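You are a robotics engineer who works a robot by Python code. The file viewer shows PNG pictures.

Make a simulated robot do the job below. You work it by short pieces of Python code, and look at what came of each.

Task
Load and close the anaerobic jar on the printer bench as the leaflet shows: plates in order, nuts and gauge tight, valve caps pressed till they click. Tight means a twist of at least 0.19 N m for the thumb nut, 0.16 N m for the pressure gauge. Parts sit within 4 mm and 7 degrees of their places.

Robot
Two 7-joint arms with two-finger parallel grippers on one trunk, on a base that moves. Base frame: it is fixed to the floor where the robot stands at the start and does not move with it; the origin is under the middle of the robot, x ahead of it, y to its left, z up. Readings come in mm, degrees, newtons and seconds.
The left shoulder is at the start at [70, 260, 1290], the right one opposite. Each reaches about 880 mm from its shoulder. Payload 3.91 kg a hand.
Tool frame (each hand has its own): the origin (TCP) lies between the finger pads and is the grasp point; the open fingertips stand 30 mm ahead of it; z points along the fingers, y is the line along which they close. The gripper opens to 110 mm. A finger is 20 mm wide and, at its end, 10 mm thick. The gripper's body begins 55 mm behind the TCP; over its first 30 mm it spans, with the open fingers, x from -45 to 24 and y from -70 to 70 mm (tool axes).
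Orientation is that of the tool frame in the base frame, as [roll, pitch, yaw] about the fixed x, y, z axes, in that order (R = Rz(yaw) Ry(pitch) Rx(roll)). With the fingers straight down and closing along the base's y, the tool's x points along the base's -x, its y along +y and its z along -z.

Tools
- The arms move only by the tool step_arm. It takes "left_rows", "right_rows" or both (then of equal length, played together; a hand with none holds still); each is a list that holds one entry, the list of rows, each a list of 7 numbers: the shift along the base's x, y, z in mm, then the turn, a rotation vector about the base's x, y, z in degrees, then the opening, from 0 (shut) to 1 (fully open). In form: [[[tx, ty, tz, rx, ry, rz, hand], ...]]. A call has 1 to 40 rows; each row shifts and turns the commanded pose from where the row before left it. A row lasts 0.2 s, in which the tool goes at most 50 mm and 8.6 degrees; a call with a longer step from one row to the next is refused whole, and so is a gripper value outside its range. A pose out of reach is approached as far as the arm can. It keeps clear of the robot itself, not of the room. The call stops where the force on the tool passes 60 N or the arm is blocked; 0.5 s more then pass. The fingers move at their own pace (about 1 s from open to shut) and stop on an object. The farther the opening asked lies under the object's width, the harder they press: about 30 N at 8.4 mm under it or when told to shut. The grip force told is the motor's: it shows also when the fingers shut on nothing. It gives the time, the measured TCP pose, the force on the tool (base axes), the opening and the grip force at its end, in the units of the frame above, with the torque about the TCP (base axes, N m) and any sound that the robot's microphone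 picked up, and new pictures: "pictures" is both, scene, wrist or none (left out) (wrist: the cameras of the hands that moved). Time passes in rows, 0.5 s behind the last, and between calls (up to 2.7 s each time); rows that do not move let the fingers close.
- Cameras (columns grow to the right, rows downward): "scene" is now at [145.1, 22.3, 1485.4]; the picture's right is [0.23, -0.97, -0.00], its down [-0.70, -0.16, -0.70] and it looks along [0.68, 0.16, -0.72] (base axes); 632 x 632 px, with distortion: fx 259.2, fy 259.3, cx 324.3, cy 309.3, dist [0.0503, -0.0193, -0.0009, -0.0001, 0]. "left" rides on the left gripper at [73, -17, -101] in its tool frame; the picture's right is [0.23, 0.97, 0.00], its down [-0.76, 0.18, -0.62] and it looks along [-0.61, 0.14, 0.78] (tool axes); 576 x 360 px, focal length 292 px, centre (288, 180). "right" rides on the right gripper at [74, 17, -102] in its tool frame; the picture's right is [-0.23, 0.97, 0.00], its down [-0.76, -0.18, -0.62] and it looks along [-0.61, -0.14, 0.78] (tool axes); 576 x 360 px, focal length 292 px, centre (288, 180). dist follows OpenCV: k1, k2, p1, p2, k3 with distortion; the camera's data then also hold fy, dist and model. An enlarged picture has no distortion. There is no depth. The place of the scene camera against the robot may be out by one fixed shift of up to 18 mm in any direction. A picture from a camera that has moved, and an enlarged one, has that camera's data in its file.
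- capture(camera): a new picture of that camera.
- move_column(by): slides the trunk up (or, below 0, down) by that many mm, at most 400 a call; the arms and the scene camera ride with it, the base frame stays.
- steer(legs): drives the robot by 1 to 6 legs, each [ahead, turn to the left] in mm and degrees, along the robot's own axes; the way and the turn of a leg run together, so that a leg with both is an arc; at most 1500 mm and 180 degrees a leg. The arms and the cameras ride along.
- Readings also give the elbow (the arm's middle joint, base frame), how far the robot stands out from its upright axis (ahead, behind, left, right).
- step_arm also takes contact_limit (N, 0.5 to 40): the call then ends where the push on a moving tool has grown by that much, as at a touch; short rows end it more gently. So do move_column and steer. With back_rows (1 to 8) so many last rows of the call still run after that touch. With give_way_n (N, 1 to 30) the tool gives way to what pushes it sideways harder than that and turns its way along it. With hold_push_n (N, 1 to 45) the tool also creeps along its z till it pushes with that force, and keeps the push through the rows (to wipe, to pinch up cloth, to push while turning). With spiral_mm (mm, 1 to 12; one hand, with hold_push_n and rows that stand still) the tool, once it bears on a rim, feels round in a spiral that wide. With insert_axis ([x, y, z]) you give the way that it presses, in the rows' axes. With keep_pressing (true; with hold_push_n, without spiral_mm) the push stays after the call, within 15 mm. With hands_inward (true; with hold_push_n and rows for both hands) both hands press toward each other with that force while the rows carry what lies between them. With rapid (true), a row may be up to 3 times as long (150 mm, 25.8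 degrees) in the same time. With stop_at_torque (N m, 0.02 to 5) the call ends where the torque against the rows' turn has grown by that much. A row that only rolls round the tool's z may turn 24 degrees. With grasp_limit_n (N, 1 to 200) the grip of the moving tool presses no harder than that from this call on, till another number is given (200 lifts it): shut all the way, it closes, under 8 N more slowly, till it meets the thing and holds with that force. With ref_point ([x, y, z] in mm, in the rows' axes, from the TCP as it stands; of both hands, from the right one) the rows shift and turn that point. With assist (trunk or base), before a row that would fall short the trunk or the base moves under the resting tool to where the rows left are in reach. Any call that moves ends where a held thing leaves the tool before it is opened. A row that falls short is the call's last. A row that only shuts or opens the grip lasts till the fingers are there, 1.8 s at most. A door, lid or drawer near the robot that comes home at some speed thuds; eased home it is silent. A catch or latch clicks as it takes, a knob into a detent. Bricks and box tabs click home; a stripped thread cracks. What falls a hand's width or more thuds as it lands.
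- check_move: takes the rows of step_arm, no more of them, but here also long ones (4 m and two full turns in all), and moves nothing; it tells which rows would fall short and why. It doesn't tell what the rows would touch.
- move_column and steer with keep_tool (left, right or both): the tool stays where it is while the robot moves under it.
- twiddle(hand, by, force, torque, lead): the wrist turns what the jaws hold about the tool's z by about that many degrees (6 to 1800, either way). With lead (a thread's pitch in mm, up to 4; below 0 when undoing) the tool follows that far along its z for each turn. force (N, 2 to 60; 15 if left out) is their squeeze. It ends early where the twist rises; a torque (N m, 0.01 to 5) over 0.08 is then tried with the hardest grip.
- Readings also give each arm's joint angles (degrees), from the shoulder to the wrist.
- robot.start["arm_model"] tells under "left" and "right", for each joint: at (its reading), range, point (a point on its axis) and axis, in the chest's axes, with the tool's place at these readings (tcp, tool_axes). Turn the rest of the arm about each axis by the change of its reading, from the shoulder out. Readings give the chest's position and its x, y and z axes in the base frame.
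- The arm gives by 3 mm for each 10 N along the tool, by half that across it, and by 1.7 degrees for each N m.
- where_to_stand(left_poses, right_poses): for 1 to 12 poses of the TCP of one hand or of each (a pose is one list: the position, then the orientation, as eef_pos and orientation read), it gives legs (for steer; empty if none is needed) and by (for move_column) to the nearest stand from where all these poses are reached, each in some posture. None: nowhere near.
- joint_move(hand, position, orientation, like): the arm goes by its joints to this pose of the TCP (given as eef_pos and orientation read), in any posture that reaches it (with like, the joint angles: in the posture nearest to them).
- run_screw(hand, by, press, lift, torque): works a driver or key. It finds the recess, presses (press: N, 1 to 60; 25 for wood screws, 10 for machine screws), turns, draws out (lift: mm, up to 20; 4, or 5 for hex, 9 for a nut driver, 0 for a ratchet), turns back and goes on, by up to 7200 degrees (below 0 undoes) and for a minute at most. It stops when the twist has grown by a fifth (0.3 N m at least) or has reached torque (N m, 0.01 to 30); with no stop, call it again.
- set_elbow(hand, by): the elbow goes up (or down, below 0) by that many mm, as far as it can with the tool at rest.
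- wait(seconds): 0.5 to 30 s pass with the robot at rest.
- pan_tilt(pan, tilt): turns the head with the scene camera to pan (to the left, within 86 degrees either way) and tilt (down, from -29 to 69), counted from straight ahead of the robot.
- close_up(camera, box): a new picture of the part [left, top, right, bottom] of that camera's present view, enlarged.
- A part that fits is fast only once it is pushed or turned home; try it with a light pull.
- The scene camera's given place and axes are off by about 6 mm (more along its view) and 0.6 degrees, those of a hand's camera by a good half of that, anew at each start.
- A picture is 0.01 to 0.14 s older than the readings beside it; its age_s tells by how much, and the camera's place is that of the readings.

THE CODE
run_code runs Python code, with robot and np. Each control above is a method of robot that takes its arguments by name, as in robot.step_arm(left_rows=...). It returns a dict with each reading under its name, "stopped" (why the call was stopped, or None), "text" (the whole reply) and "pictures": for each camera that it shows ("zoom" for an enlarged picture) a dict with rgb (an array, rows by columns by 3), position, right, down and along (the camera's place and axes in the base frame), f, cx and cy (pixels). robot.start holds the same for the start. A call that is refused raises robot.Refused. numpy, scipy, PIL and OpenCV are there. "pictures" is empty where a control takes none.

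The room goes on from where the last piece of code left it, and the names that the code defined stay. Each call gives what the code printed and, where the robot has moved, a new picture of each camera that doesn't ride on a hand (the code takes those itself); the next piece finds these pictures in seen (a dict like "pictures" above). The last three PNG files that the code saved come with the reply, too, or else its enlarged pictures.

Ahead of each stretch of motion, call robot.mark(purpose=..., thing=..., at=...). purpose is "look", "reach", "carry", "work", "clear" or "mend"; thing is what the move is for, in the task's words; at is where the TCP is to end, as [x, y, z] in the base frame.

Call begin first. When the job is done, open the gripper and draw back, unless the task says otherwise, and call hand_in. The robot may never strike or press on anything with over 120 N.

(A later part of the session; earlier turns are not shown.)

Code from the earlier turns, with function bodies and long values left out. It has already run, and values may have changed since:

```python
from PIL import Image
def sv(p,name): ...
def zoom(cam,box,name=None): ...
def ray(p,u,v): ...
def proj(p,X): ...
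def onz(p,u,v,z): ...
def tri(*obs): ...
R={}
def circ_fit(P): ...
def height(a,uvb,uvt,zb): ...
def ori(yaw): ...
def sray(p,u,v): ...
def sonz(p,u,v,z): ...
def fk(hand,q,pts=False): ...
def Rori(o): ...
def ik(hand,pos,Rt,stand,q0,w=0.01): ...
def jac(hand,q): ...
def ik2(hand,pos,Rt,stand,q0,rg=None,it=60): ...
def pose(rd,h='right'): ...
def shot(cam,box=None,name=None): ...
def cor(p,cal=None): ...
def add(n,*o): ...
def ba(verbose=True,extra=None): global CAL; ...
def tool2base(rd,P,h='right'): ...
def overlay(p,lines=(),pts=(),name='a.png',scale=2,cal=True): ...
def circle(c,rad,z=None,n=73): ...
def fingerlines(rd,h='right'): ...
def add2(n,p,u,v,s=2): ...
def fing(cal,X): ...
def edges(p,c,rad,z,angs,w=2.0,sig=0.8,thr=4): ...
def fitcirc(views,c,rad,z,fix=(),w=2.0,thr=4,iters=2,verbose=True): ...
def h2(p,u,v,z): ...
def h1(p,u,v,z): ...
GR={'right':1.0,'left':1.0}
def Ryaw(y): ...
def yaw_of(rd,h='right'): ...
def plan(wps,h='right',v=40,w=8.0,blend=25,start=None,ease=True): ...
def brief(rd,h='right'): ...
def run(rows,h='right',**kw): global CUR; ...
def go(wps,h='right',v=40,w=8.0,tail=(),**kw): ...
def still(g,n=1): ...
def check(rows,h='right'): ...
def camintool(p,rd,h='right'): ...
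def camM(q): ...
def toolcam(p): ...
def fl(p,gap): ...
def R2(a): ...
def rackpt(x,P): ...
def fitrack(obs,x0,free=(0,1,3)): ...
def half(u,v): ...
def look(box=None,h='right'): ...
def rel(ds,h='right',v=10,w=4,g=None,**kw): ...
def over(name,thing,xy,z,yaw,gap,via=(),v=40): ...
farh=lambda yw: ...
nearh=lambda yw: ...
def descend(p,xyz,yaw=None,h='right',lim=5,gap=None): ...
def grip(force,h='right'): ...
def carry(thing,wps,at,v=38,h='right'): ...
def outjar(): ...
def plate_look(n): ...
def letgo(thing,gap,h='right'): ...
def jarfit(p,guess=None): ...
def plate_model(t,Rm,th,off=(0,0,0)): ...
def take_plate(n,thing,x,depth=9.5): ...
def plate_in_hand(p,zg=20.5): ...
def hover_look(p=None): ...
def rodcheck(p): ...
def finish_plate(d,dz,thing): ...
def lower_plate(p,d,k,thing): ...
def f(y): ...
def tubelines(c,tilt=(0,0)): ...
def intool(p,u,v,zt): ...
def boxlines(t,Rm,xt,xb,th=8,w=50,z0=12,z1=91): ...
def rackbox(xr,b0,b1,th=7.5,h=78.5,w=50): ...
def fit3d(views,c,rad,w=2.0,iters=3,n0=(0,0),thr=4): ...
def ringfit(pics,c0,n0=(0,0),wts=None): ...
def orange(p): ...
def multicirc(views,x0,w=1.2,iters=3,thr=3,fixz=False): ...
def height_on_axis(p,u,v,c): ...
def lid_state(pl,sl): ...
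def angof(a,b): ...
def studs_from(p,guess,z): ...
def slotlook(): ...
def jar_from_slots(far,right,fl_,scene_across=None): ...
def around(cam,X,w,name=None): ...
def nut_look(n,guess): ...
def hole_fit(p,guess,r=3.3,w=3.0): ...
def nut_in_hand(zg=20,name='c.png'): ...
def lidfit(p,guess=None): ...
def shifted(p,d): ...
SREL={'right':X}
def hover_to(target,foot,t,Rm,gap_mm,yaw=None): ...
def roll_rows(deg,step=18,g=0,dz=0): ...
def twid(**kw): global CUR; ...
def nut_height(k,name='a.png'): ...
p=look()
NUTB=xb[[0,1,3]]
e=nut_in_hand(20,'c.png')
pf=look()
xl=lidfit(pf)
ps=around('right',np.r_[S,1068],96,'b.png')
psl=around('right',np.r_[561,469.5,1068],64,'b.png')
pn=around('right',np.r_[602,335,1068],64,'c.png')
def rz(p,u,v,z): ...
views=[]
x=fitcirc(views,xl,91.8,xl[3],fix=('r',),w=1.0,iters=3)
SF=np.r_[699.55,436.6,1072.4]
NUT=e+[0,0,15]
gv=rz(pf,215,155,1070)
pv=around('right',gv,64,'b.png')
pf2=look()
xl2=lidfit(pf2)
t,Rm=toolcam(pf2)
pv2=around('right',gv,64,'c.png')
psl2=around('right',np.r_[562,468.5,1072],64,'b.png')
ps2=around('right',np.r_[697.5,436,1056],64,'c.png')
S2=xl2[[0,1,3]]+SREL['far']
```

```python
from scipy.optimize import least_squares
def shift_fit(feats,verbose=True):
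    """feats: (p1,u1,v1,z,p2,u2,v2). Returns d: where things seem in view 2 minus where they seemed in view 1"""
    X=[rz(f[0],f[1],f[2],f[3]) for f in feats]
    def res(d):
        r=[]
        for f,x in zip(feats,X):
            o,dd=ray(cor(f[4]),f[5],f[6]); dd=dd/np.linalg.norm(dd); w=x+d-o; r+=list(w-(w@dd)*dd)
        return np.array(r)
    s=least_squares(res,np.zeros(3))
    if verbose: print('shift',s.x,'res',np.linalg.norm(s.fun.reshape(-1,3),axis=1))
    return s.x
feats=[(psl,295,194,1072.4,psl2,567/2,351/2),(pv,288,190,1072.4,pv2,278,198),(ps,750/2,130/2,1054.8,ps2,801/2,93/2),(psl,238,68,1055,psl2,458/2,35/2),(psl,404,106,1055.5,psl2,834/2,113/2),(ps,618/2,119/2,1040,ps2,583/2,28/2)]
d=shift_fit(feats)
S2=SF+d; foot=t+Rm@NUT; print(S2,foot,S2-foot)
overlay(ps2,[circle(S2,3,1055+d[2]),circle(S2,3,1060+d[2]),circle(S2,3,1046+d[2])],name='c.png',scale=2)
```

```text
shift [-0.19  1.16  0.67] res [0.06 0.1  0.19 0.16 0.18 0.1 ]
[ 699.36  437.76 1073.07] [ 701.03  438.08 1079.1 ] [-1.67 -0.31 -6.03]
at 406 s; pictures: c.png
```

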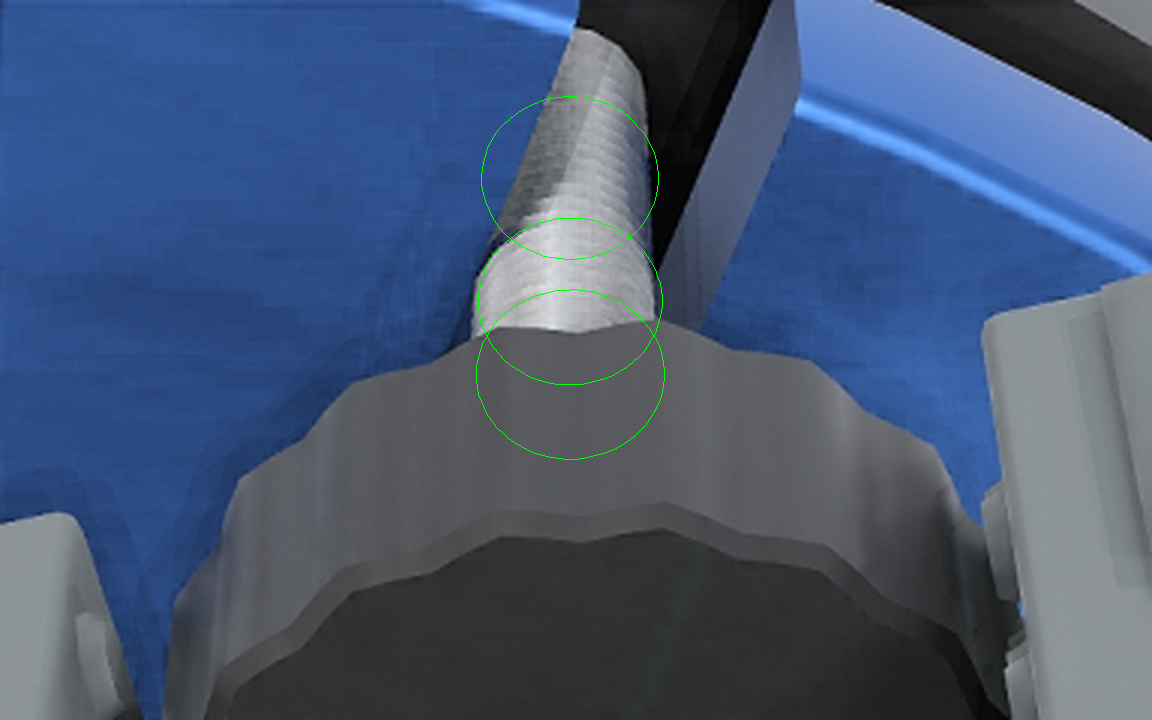

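```python
robot.mark(purpose='carry',thing='thumb nut',at=[699.2,437.6,1095])
rows=[[-1.7,-0.3,-1,0,0,0,0],[0,0,-1.5,0,0,0,0],[0,0,-1.5,0,0,0,0]]+[[0,0,-2,0,0,0,0]]*7
run(rows,contact_limit=3)
pf3=look(); sv(pf3,'a.png'); e3=nut_in_hand(20,'b.png'); p3=around('scene',np.r_[699,437,1075],50,'c.png')
```

```text
t=407.9 right: pos [698.0, 438.0, 1103.8] ori [-179.6, 0.2, 49.8] F [-0.6, 0.5, -0.2] T [-0.01, -0.01, 0.0] gap 24.0 gf 17.9 q [98.9, -11.4, -121.2, 59.0, -65.1, 24.4, -37.3] stopped: stopped in row 7 (right hand): the force on the tool changed by as much as was asked; the commanded pose now lies on the row's line, as far along as the tool got
   > right joints allow a turn about the tool's z of: [220.0, -150.0]
   > stops so far: 1, the hardest at 65 N
   > stopped in row 7 (right hand): the force on the tool changed by as much as was asked; the commanded pose now lies on the row's line, as far along as the tool got
toolcam [ 698.59  436.11 1103.42] [-179.83    0.31   49.72] gap 24.0
circle [ 698.21  435.76    3.33 1083.42] n [60] med 0.04
nut in tool [ 0.49  0.19 18.61]
at 408 s; pictures: scene, a.png, b.png, c.png
```

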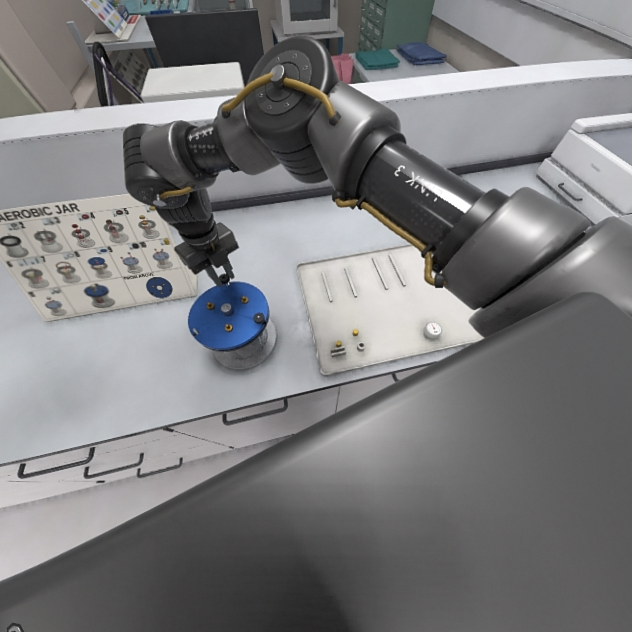

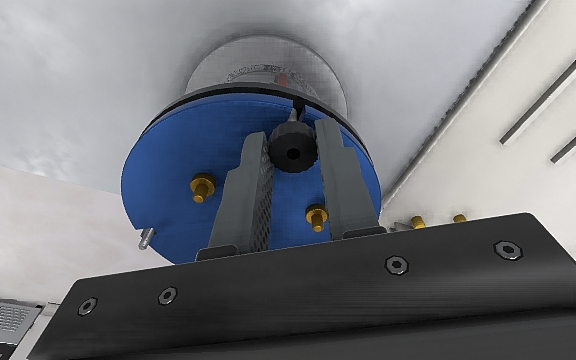

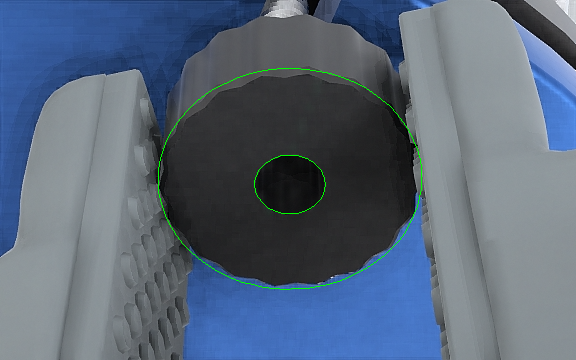

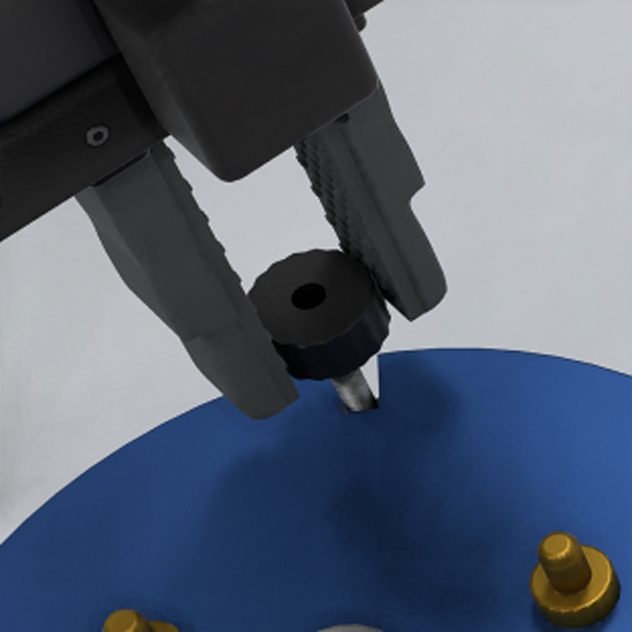

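```python
robot.mark(purpose='work',thing='thumb nut',at=[699.2,437.6,1089])
run(roll_rows(140,step=14),hold_push_n=4)
pf3=look(); sv(pf3,'a.png'); e3=nut_in_hand(20,'b.png'); p3=around('scene',np.r_[699,437,1075],50,'c.png')
```

```text
t=410.4 right: pos [697.9, 438.4, 1091.9] ori [179.6, 0.2, -90.3] F [-0.7, 2.8, 5.6] T [0.01, -0.03, 0.02] gap 24.0 gf 18.5 q [87.0, -10.0, -94.5, 46.7, -84.8, 1.1, 86.4] stopped: None
   > right joints allow a turn about the tool's z of: [80.0, -290.0]
   > stops so far: 1, the hardest at 65 N
toolcam [ 699.45  438.33 1093.73] [179.44   0.32 -90.49] gap 24.0
circle [ 699.83  442.52    3.23 1073.73] n [34] med 0.26
nut in tool [-4.2  -0.64 20.24]
at 410 s; pictures: scene, a.png, b.png, c.png
```

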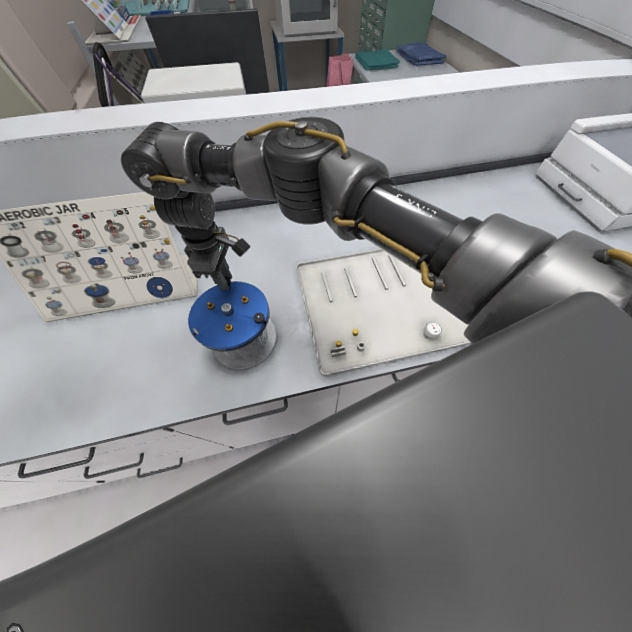

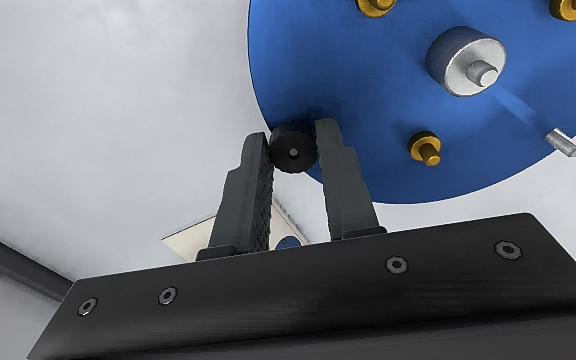

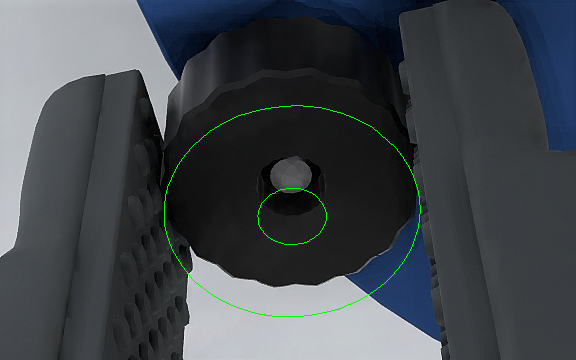

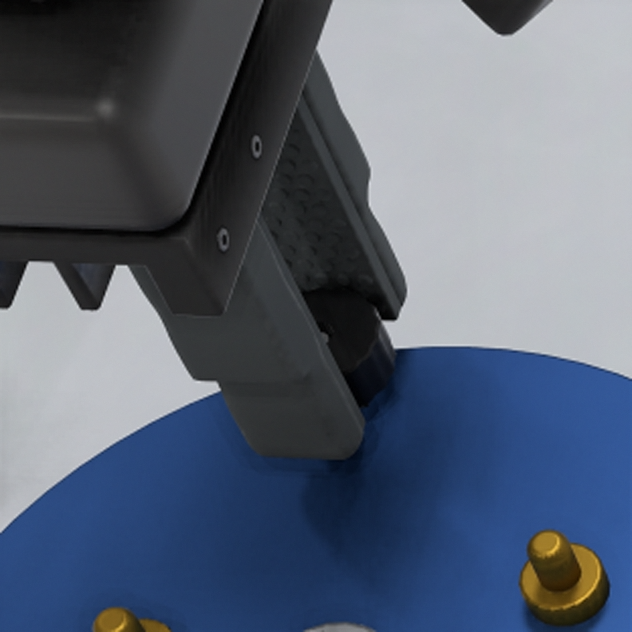

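```python
twid(by=1800,force=15,torque=0.26,lead=0.8)
pf3=look(); sv(pf3,'a.png'); p2=around('right',np.r_[699,437,1068],128,'b.png'); p3=around('scene',np.r_[620,410,1060],130,'c.png')
```

```text
t=476.4 right: pos [698.0, 437.1, 1090.1] ori [179.1, 0.2, -150.4] F [0.4, -0.6, 0.0] T [0.01, 0.0, 0.03] gap 37.6 gf 0.0 q [86.4, -9.1, -93.2, 48.5, -84.8, -0.5, 147.2] stopped: None
   > stops so far: 1, the hardest at 65 N
   > fingers rolled: 1140.0
   > strokes: 7
toolcam [ 698.33  437.09 1090.85] [ 178.9     0.22 -150.4 ] gap 37.6
at 476 s; pictures: scene, a.png, b.png, c.png
```

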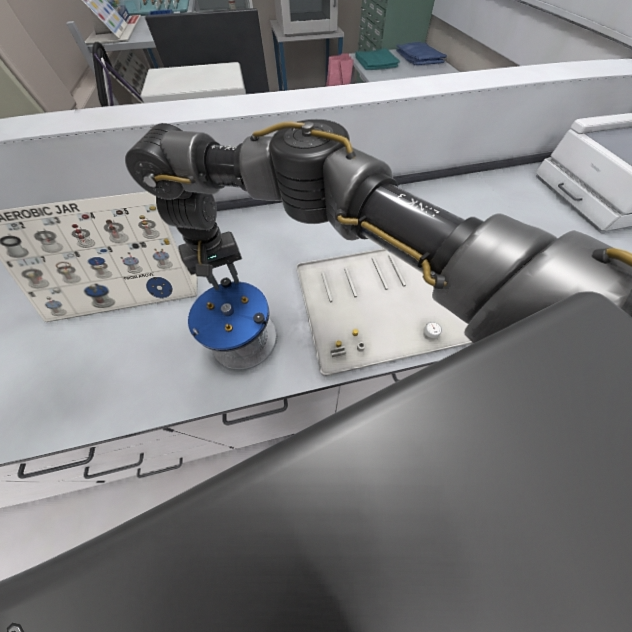

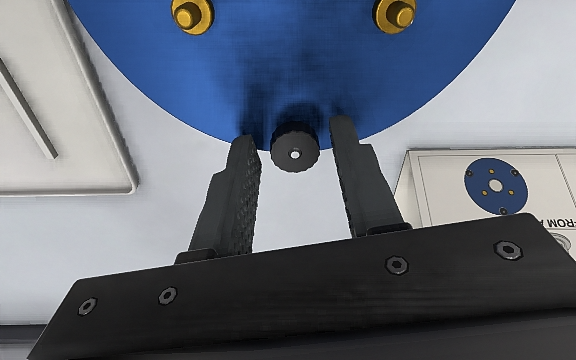

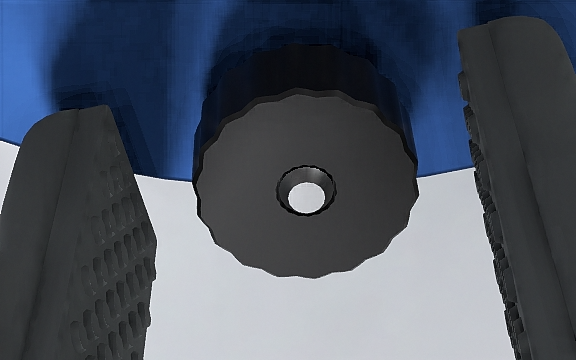

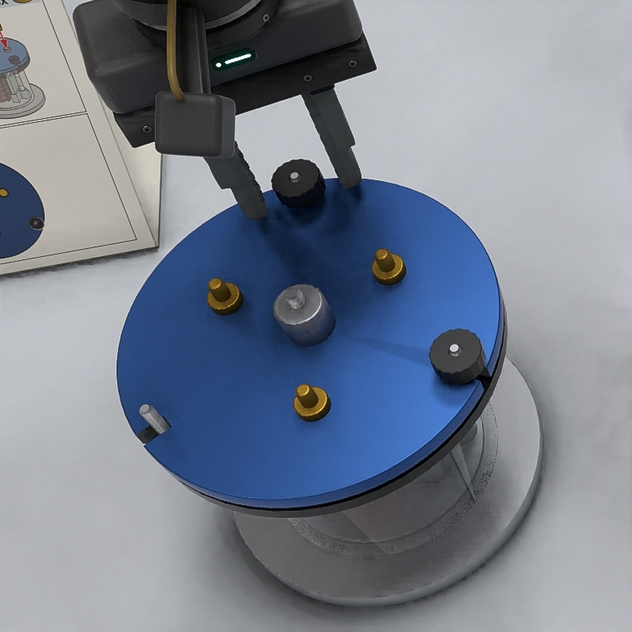

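```python
twid(by=1080,force=15,torque=0.26,lead=1)
pf3=look(); p2=around('right',np.r_[699,437,1068],128,'b.png'); p3=around('scene',np.r_[620,410,1060],130,'c.png')
```

```text
t=520.9 right: pos [697.4, 438.5, 1089.5] ori [-179.2, 0.5, -22.3] F [0.7, 0.1, -0.5] T [0.0, -0.01, 0.0] gap 36.9 gf 0.1 q [92.3, -9.7, -109.0, 54.6, -74.4, 13.1, 27.2] stopped: the twist at the wrist rose to the torque asked for
   > stops so far: 1, the hardest at 65 N
   > fingers rolled: 471.0
   > strokes: 5
   > stopped: the twist at the wrist rose to the torque asked for
toolcam [ 698.21  437.89 1088.89] [-179.37    0.49  -22.32] gap 36.9
at 521 s; pictures: scene, b.png, c.png
```

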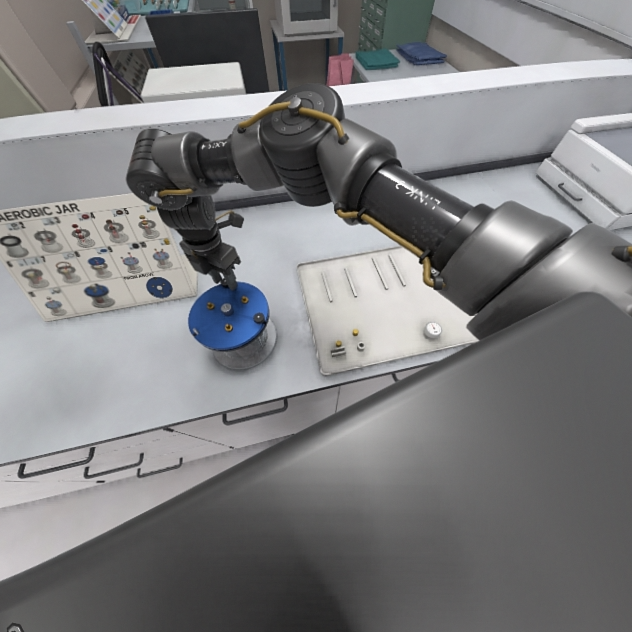

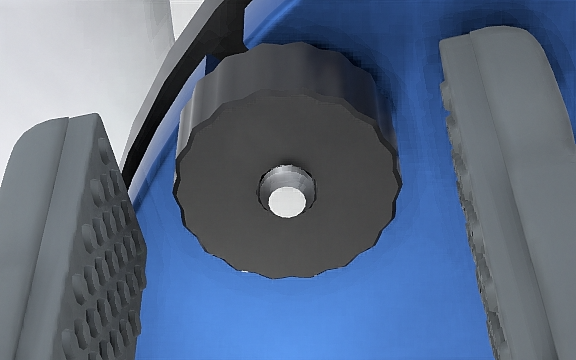

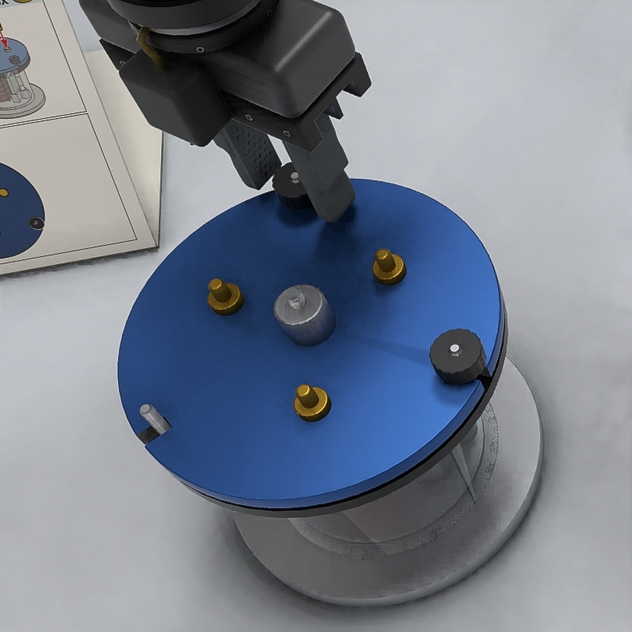

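```python
sv(p,'a.png'); print(toolcam(p)[0])
for z in (903,912):
    A=rz(p,120,42,z);B=rz(p,235,3,z); dd=(B-A)[:2]; dd/=np.linalg.norm(dd); n=np.array([-dd[1],dd[0]])
    print(A,B,np.degrees(np.arctan2(dd[1],dd[0])),'dist',(NUTB[:2]-A[:2])@n)
pp=around('scene',np.r_[900,-207,910],90,'b.png')
```

```text
[ 925.49 -166.15  976.99]
[1020.99 -205.41  903.  ] [ 954.83 -223.02  903.  ] -165.09453379054455 dist -22.186180004375277
[1016.04 -207.39  912.  ] [ 953.32 -224.09  912.  ] -165.09453379054455 dist -22.824352414833214
at 521 s; pictures: a.png, b.png
```

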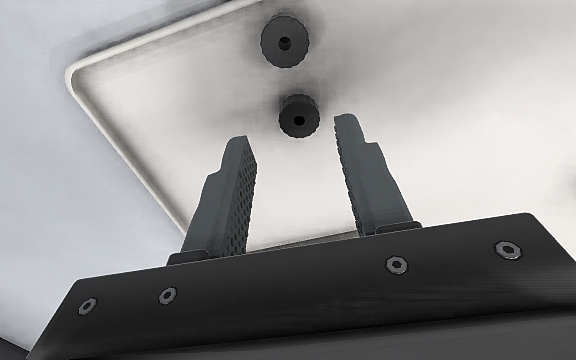

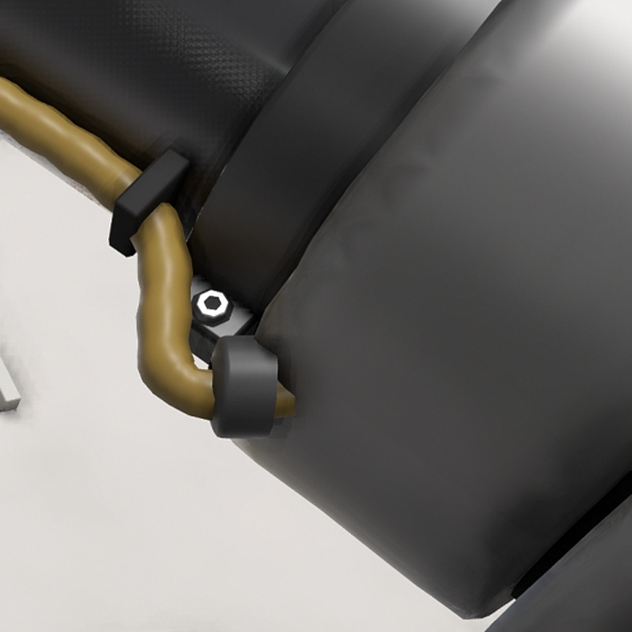

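```python
ok=over('nutB','thumb nut',NUTB[:2],978,285,44,via=[([698,437.5,1130],None,40),([735,370,1135],330,42),([905,-160,1030],287,44)],v=42)
xh,xo=nut_look('nutB',np.r_[NUTB[:2],918.3]); print(xh,xo); p=look(); sv(p,'b.png')
```

```text
t=525.4 right: pos [927.9, -208.5, 982.4] ori [-179.9, -0.1, -74.9] F [-0.3, -0.6, 0.1] T [0.03, -0.01, 0.02] gap 43.6 gf 0.1 q [86.3, 59.7, -127.1, 56.8, -53.7, 19.0, 18.1] stopped: None
   > right joints allow a turn about the tool's z of: [170.0, -200.0]
   > stops so far: 1, the hardest at 65 N
circle [ 929.12 -205.92    3.4   918.3 ] n [60] med 0.09
circle [ 929.12 -205.92    3.32  918.3 ] n [60] med 0.02
circle [ 929.17 -206.23   12.25  918.3 ] n [90] med 0.11
[ 929.12 -205.92    3.32  918.3 ] [ 929.17 -206.23   12.25  918.3 ]
toolcam [ 927.99 -207.3   981.66] [179.9   -0.06 -74.96] gap 43.6
at 525 s; pictures: scene, a.png, b.png
```

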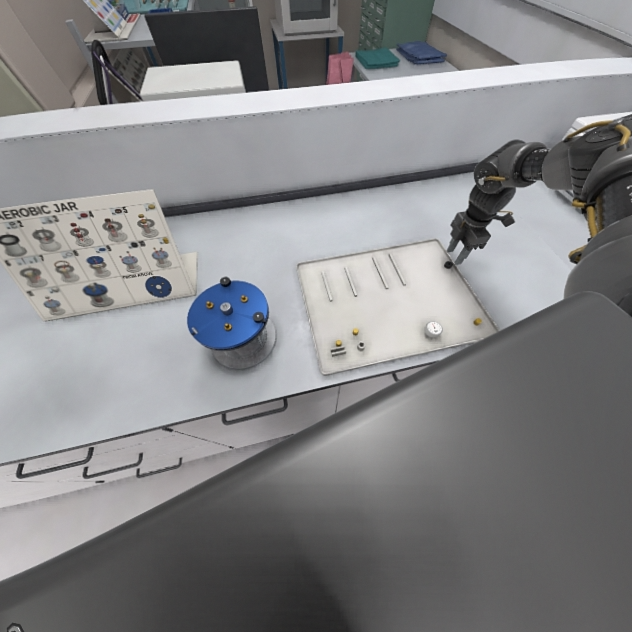

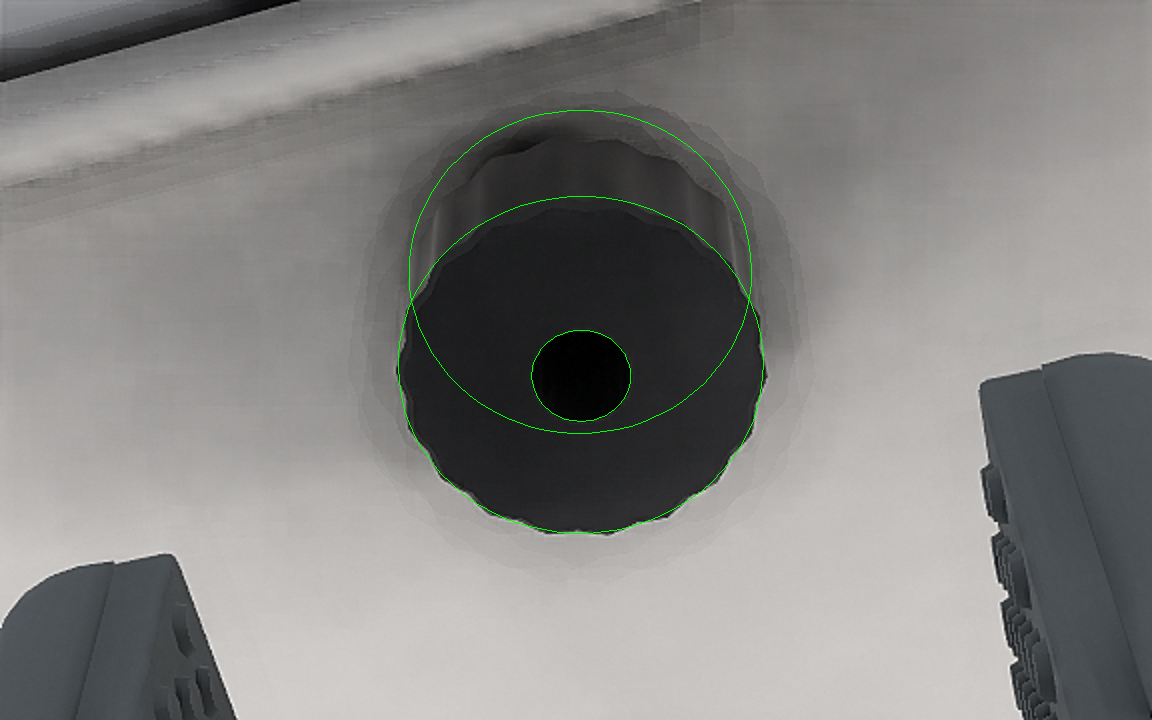

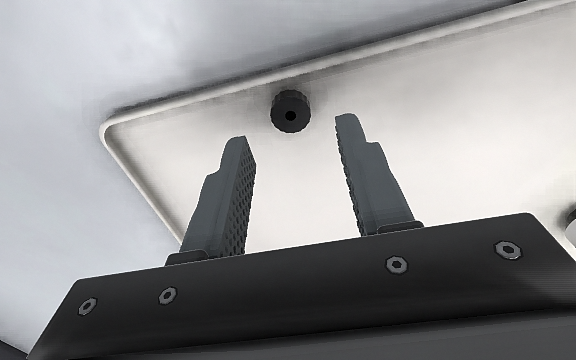

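```python
pj=around('scene',np.r_[620,410,1060],110,'c.png'); R['jar_after_nut2']=pj
descend(R['nutB'],[xh[0],xh[1],938.7],285,gap=38)
e=nut_in_hand(20,'b.png'); look()
```

```text
t=527.6 right: pos [930.1, -206.5, 937.7] ori [-179.9, 0.0, -75.0] F [0.4, 0.0, -0.4] T [0.02, 0.0, -0.01] gap 38.2 gf 0.1 q [78.1, 55.7, -125.8, 49.6, -48.3, 21.8, 18.7] stopped: None
   > right joints allow a turn about the tool's z of: [190.0, -200.0]
   > stops so far: 1, the hardest at 65 N
circle [ 929.9  -205.76    3.33  918.14] n [60] med 0.04
nut in tool [ 1.13  1.35 18.65]
toolcam [ 930.98 -205.19  938.14] [179.96  -0.01 -75.12] gap 38.2
at 528 s; pictures: scene, c.png, b.png
```

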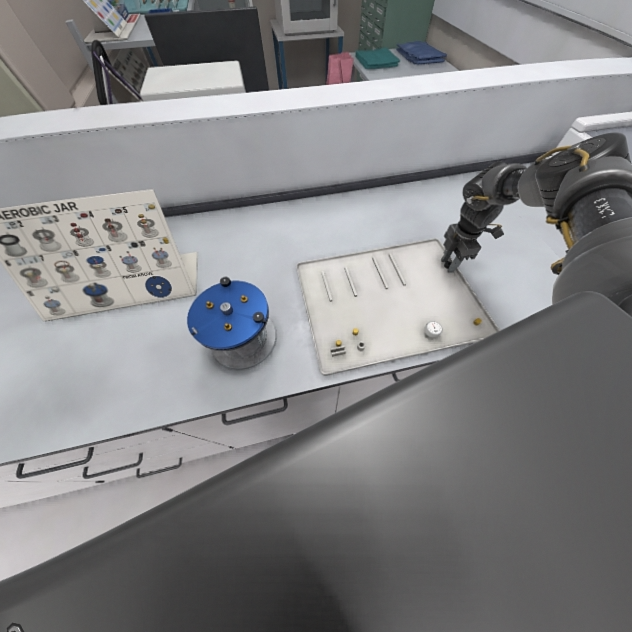

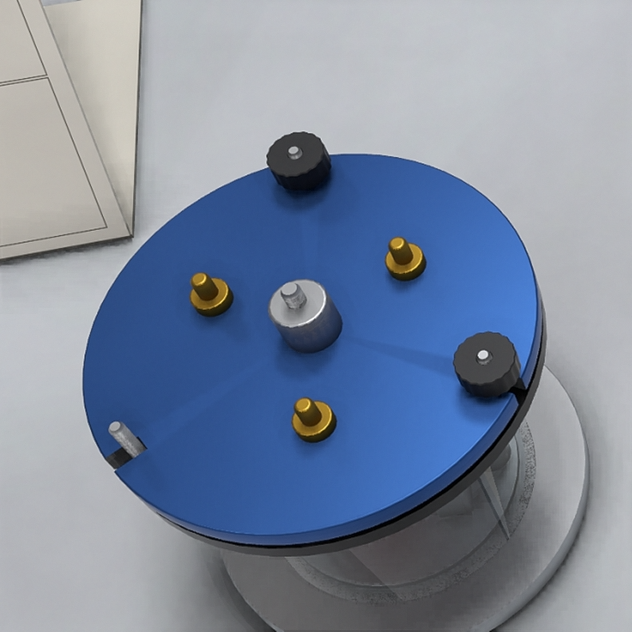

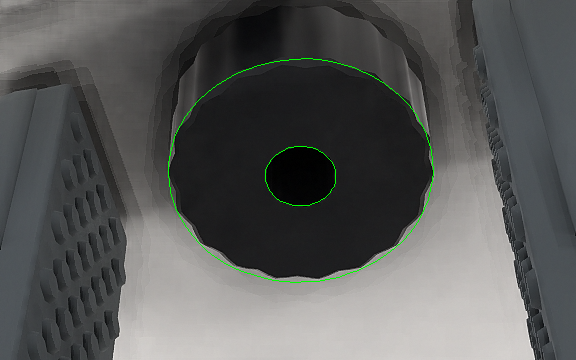

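```python
g=GR['right']
run([[-1.1,-1.0,0,0,0,0,g],[0,0,0,0,0,0,g],[0,0,0,0,0,0,0],[0,0,0,0,0,0,0]],grasp_limit_n=20)
e=nut_in_hand(20,'b.png'); look()
t,Rm=toolcam(shot('right'))
S=np.array([563.5,468.7])
for yw in (410,440,470):
    rows=plan([([929,-206,985],None,0),([850,-30,1120],325,0),([620,380,1160],yw-10,0),([S[0],S[1],1150],yw,0),([S[0],S[1],1090],yw,0)],v=48,w=8.5,start=(t,Rm))
    rows+= [[0,0,0,0,0,-24,0]]*8
    print(yw,len(rows),robot.check_move(right_rows=[rows[:40]])['text'])
```

```text
t=529.5 right: pos [928.9, -207.5, 937.6] ori [-179.8, -0.1, -75.0] F [-0.3, -0.4, 0.6] T [-0.02, -0.06, -0.03] gap 22.6 gf 17.3 q [78.1, 56.1, -125.7, 49.9, -48.3, 21.6, 18.5] stopped: None
   > right joints allow a turn about the tool's z of: [190.0, -200.0]
   > stops so far: 1, the hardest at 65 N
circle [ 928.58 -205.95    3.34  917.75] n [60] med 0.04
nut in tool [-0.31  0.2  18.23]
toolcam [ 928.94 -207.38  937.75] [179.94   0.   -75.11] gap 22.6
410 29 every row is in reach
440 32 every row is in reach
470 35 every row is in reach
at 530 s; pictures: scene, b.png
```

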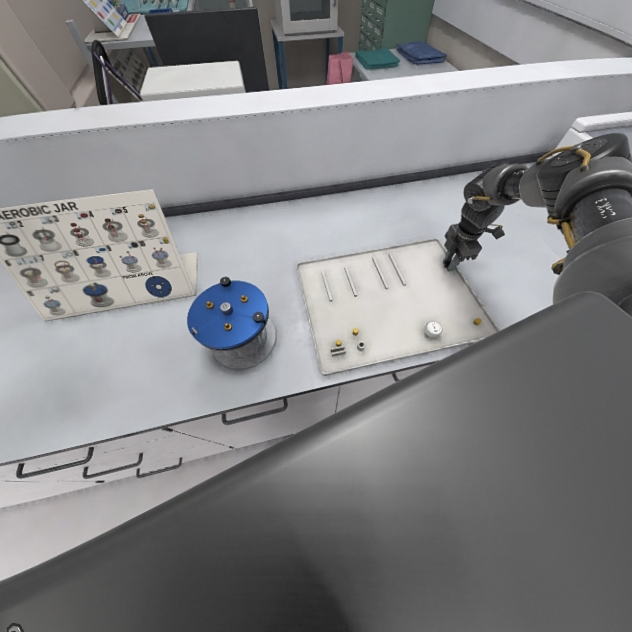

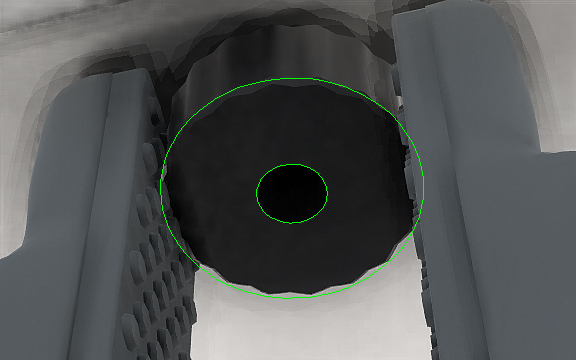

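```python
ok=carry('thumb nut',[([929,-206,985],None,0),([850,-30,1120],330,0),([620,385,1160],425,0),([S[0],S[1],1150],440,0)],at=[S[0],S[1],1095],v=42)
e=nut_in_hand(20,'c.png'); pf=look(); sv(pf,'a.png'); xl=lidfit(pf)
ps=around('right',np.r_[S,1066],96,'b.png')
```

```text
t=534.6 right: pos [563.6, 468.4, 1145.7] ori [-179.4, 0.2, 80.1] F [-0.8, 0.5, 0.2] T [-0.02, -0.02, 0.01] gap 22.6 gf 17.8 q [106.5, -18.7, -114.0, 74.0, -65.4, 23.5, -46.4] stopped: None
   > right joints allow a turn about the tool's z of: [220.0, -80.0]
   > stops so far: 1, the hardest at 65 N
circle [ 564.05  465.94    3.34 1125.43] n [60] med 0.03
nut in tool [-0.18  0.22 18.02]
toolcam [ 564.52  467.46 1145.43] [-179.58    0.26   79.98] gap 22.6
circle [ 620.17  413.54   91.8  1052.9 ] n [107] med 0.25
at 535 s; pictures: scene, c.png, a.png, b.png
```

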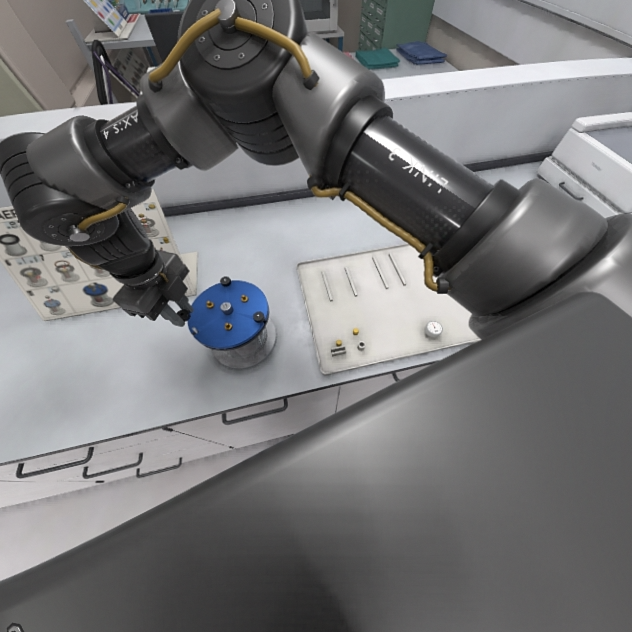

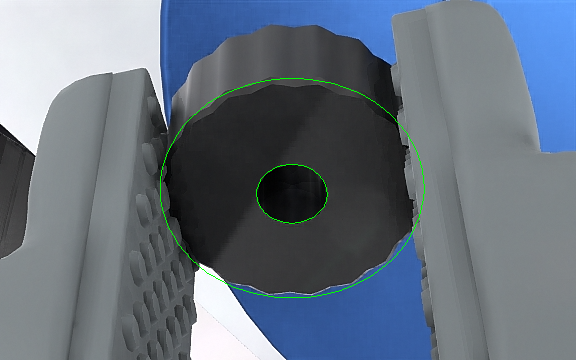

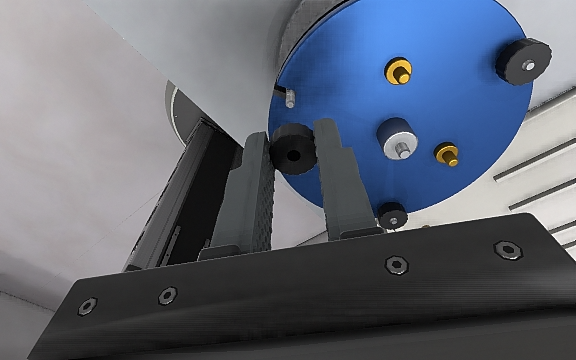

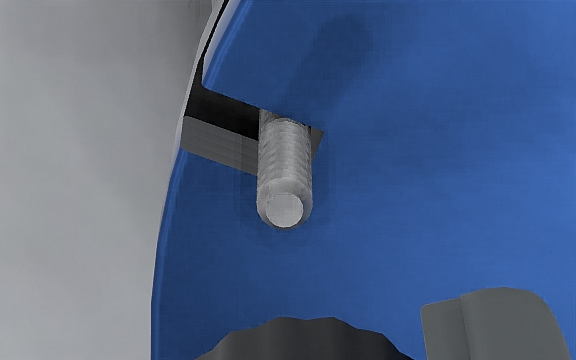

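```python
from PIL import ImageDraw
def multi(pts,w=48,name='a.png',cam='right'):
    """zooms round the given pixels or 3D points; tiles them 2 wide; returns pictures"""
    f_=shot(cam); out=[]
    for P in pts:
        if len(P)==3: u,v=proj(cor(f_),np.array(P,float))[0]
        else: u,v=P
        h=w*360/576; l=np.clip(u-w/2,0,576-w); tp=np.clip(v-h/2,0,360-h)
        out.append(shot(cam,[l,tp,l+w,tp+h]))
    n=len(out); rows_=(n+1)//2; im=Image.new('RGB',(1152,360*rows_))
    for i,o in enumerate(out): im.paste(Image.fromarray(o['rgb']),(576*(i%2),360*(i//2)))
    im.save(name); return out
Z1=multi([(530,66),(394,221),(404,78),(453,163),(404,153),(290,104)],w=48,name='a.png')
print([z['rgb'].shape for z in Z1])
```

```text
[(360, 576, 3), (360, 576, 3), (360, 576, 3), (360, 576, 3), (360, 576, 3), (360, 576, 3)]
at 535 s; pictures: a.png
```

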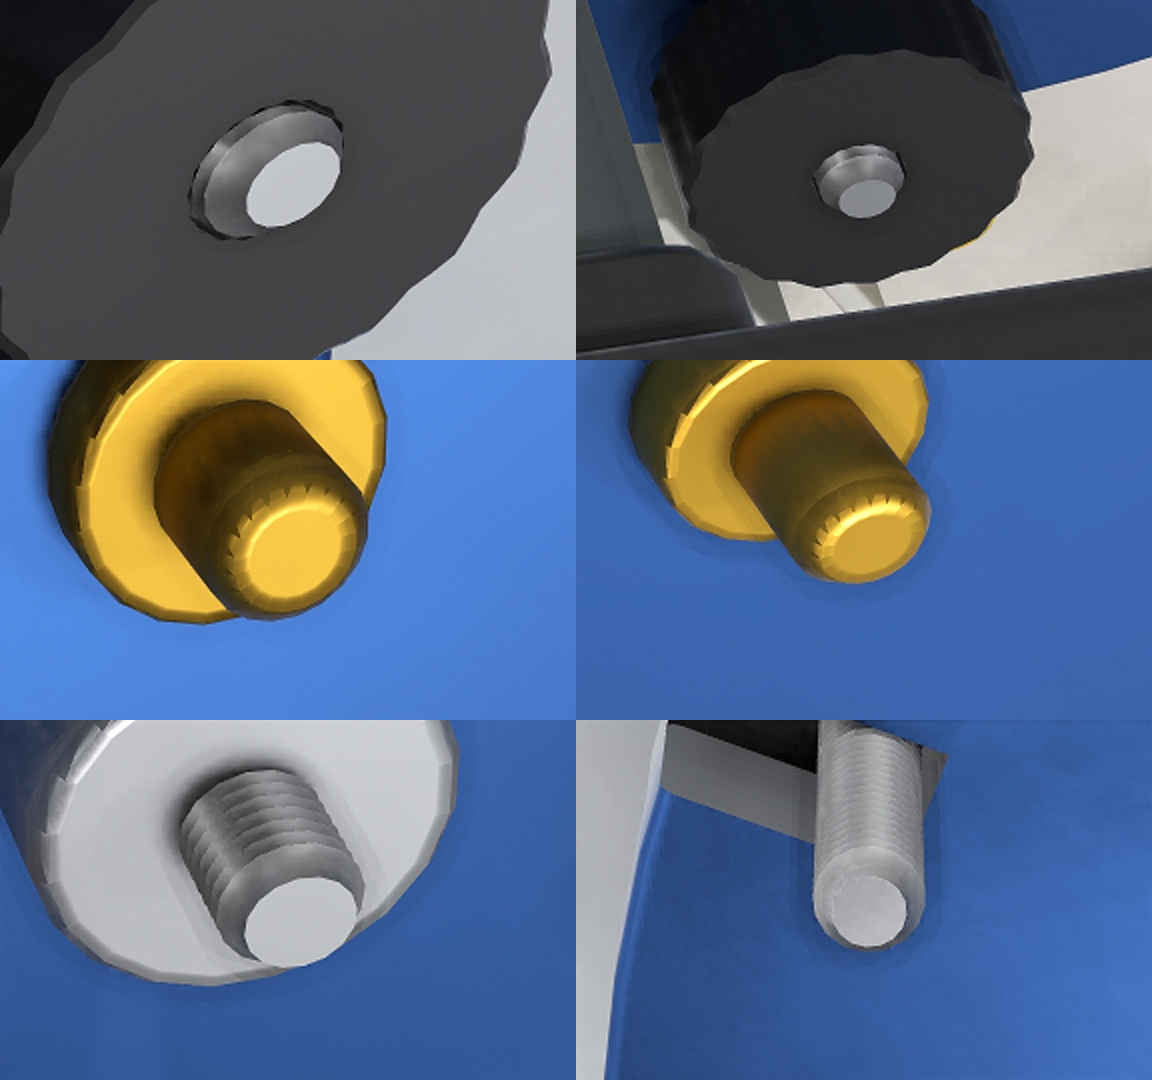

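```python
PX1=[(293,184),(867-576,199),(295,552-360),(869-576,543-360),(300,922-720),(869-576,911-720)]
for z in (1069,1070,1071,1072,1073):
    A=rz(Z1[0],*PX1[0],z);C=rz(Z1[1],*PX1[1],z);B=rz(Z1[5],*PX1[5],z)
    c=(A+B+C)/3
    print(z,A,B,C,'sides',[round(float(np.linalg.norm(a-b)),2) for a,b in((A,B),(B,C),(C,A))],'centre',c,'R',np.mean([np.linalg.norm(a-c) for a in (A,B,C)]).round(2))
for z in (1069,1070,1071,1072,1073,1074):
    V1=rz(Z1[2],*PX1[2],z);V2=rz(Z1[3],*PX1[3],z); print(z,V1,V2,np.linalg.norm(V1-V2)/3**.5)
for z in (1082,1084,1086,1088): print(rz(Z1[4],*PX1[4],z))
```

```text
1069 [ 699.98  434.83 1069.  ] [ 562.56  467.46 1069.  ] [ 602.84  332.5  1069.  ] sides [141.24, 140.84, 141.1] centre [ 621.79  411.6  1069.  ] R 81.44
1070 [ 699.38  435.43 1070.  ] [ 562.74  467.88 1070.  ] [ 602.79  333.68 1070.  ] sides [140.44, 140.04, 140.3] centre [ 621.64  412.33 1070.  ] R 80.98
1071 [ 698.78  436.04 1071.  ] [ 562.93  468.29 1071.  ] [ 602.74  334.87 1071.  ] sides [139.63, 139.23, 139.49] centre [ 621.48  413.07 1071.  ] R 80.51
1072 [ 698.17  436.64 1072.  ] [ 563.11  468.7  1072.  ] [ 602.69  336.06 1072.  ] sides [138.82, 138.43, 138.68] centre [ 621.33  413.8  1072.  ] R 80.05
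1073 [ 697.57  437.24 1073.  ] [ 563.29  469.12 1073.  ] [ 602.65  337.24 1073.  ] sides [138.01, 137.62, 137.88] centre [ 621.17  414.53 1073.  ] R 79.58
1069 [ 631.94  455.87 1069.  ] [ 654.21  379.28 1069.  ] 46.048234094739776
1070 [ 631.73  456.35 1070.  ] [ 653.87  380.2  1070.  ] 45.78494561556777
1071 [ 631.52  456.83 1071.  ] [ 653.53  381.12 1071.  ] 45.5216571363958
1072 [ 631.3   457.31 1072.  ] [ 653.19  382.04 1072.  ] 45.258368657223826
1073 [ 631.09  457.79 1073.  ] [ 652.85  382.96 1073.  ] 44.9950801780518
1074 [ 630.88  458.27 1074.  ] [ 652.51  383.88 1074.  ] 44.731791698879825
[ 620.98  410.8  1082.  ]
[ 620.65  412.4  1084.  ]
[ 620.33  413.99 1086.  ]
[ 620.    415.59 1088.  ]
at 535 s; pictures: none, as the robot has not moved
```

```python
t,Rm=toolcam(pf)
SL=rz(Z1[5],*PX1[5],1072.1); NUT=e+[0,0,15.3]
F3=[rz(Z1[0],*PX1[0],1072.1),rz(Z1[1],*PX1[1],1072.1),rz(Z1[2],*PX1[2],1072.3),rz(Z1[3],*PX1[3],1072.3),rz(Z1[4],*PX1[4],1085.8)]
hover_to(SL,NUT,t,Rm,5.0)
pf2=look(); sv(pf2,'b.png'); t,Rm=toolcam(pf2); print('foot',t+Rm@NUT)
Z2=multi(F3+[np.r_[SL[:2],1052]],w=48,name='a.png')
for z,F in zip(Z2,F3): print(proj(cor(z),F))
```

```text
t=536.9 right: pos [560.1, 471.6, 1111.9] ori [-179.9, 0.1, 80.1] F [-0.1, 1.0, 0.5] T [-0.01, -0.02, 0.02] gap 22.6 gf 17.7 q [102.9, -20.1, -116.1, 72.6, -63.9, 20.6, -46.2] stopped: None
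   > right joints allow a turn about the tool's z of: [230.0, -130.0]
   > stops so far: 1, the hardest at 65 N
toolcam [ 560.73  468.86 1112.02] [179.99   0.19  79.93] gap 22.6
foot [ 560.9   468.53 1078.7 ]
[[636.09 187.19]]
[[289.49 187.18]]
[[298.43 182.83]]
[[299.49 184.32]]
[[297.23 187.46]]
at 537 s; pictures: scene, b.png, a.png
```

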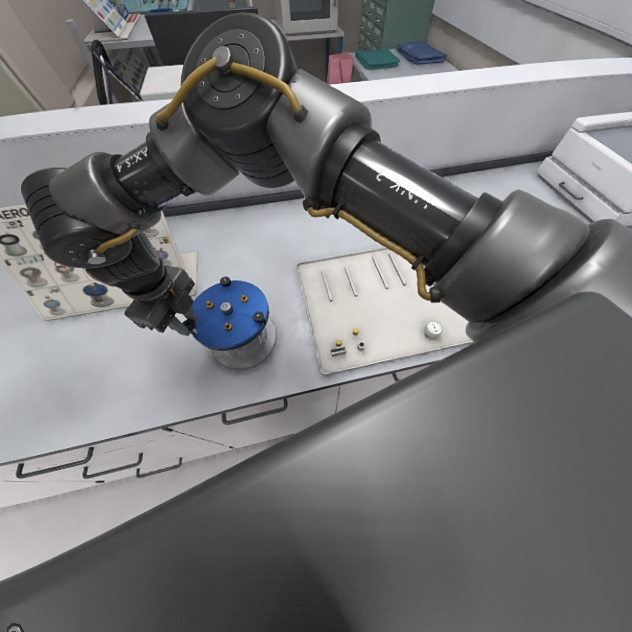

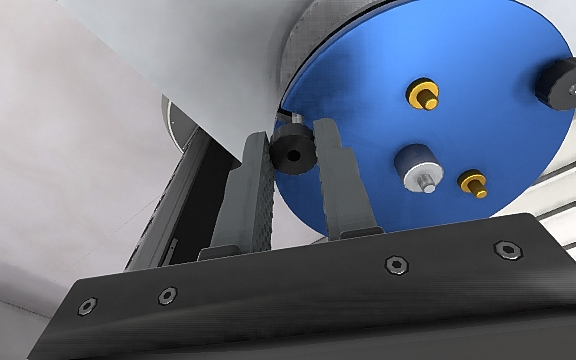

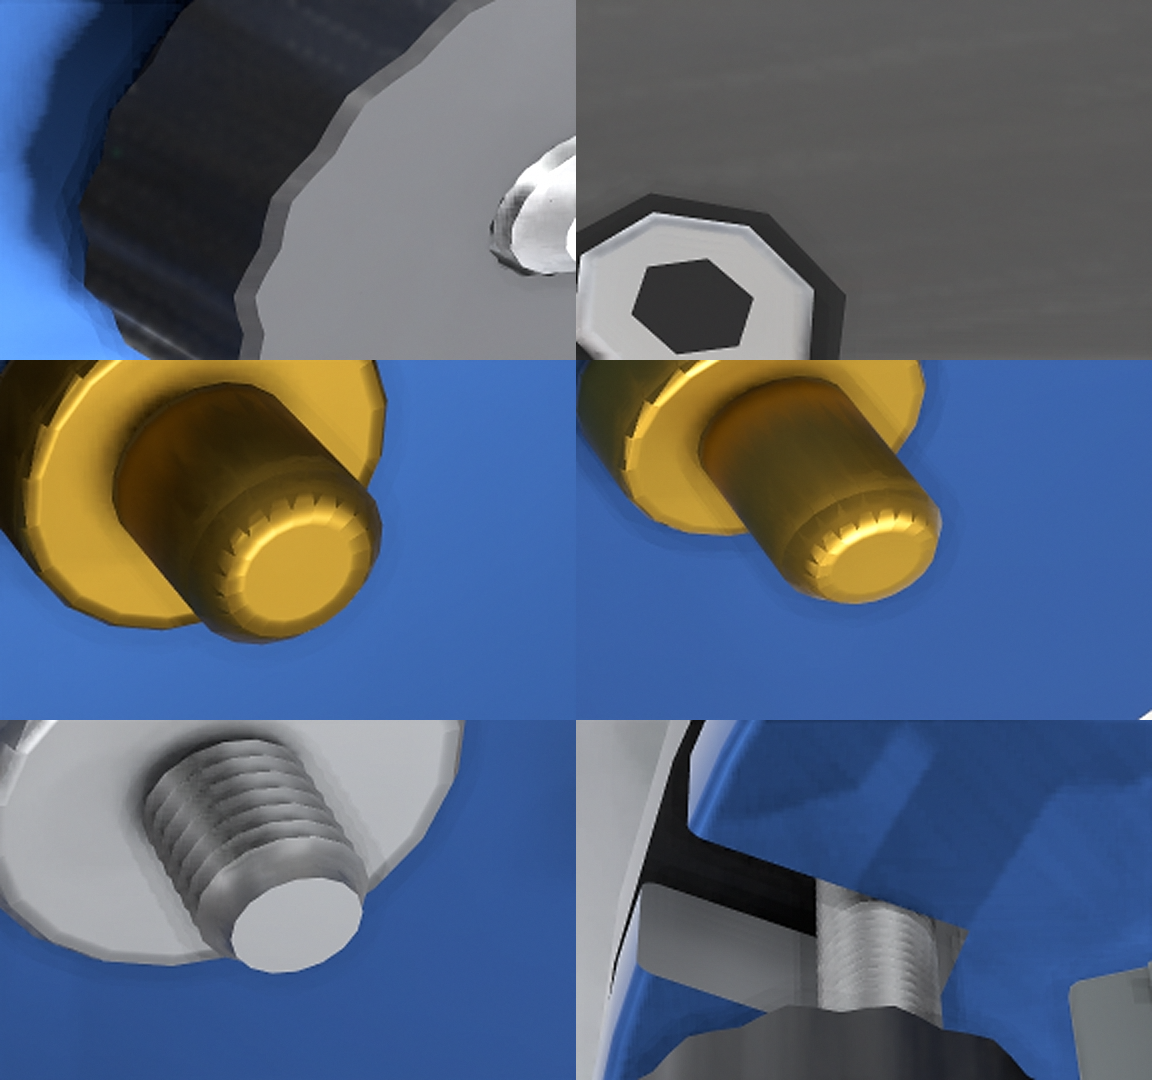

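```python
feats=[(Z1[2],*PX1[2],1072.3,Z2[2],297,570-360),(Z1[3],*PX1[3],1072.3,Z2[3],869-576,562-360),(Z1[4],*PX1[4],1085.8,Z2[4],297,925-720),
       (Z1[5],946-576,757-720,1055.0,Z2[5],967-576,930-720),(ps,203,86,1054.3,Z2[5],691-576,833-720),(ps,181,147,1054.3,Z2[5],640-576,965-720)]
d=shift_fit(feats); S2=SL+d; foot=t+Rm@NUT; print(S2,foot,S2-foot)
overlay(Z2[5],[circle(S2,3,1055+d[2]),circle(S2,3,1050+d[2])],name='c.png',scale=2)
```

```text
shift [-0.12 -1.56 -0.36] res [0.11 0.07 0.1  0.09 0.13 0.1 ]
[ 563.01  467.19 1071.74] [ 560.9   468.53 1078.7 ] [ 2.11 -1.34 -6.96]
at 537 s; pictures: c.png
```

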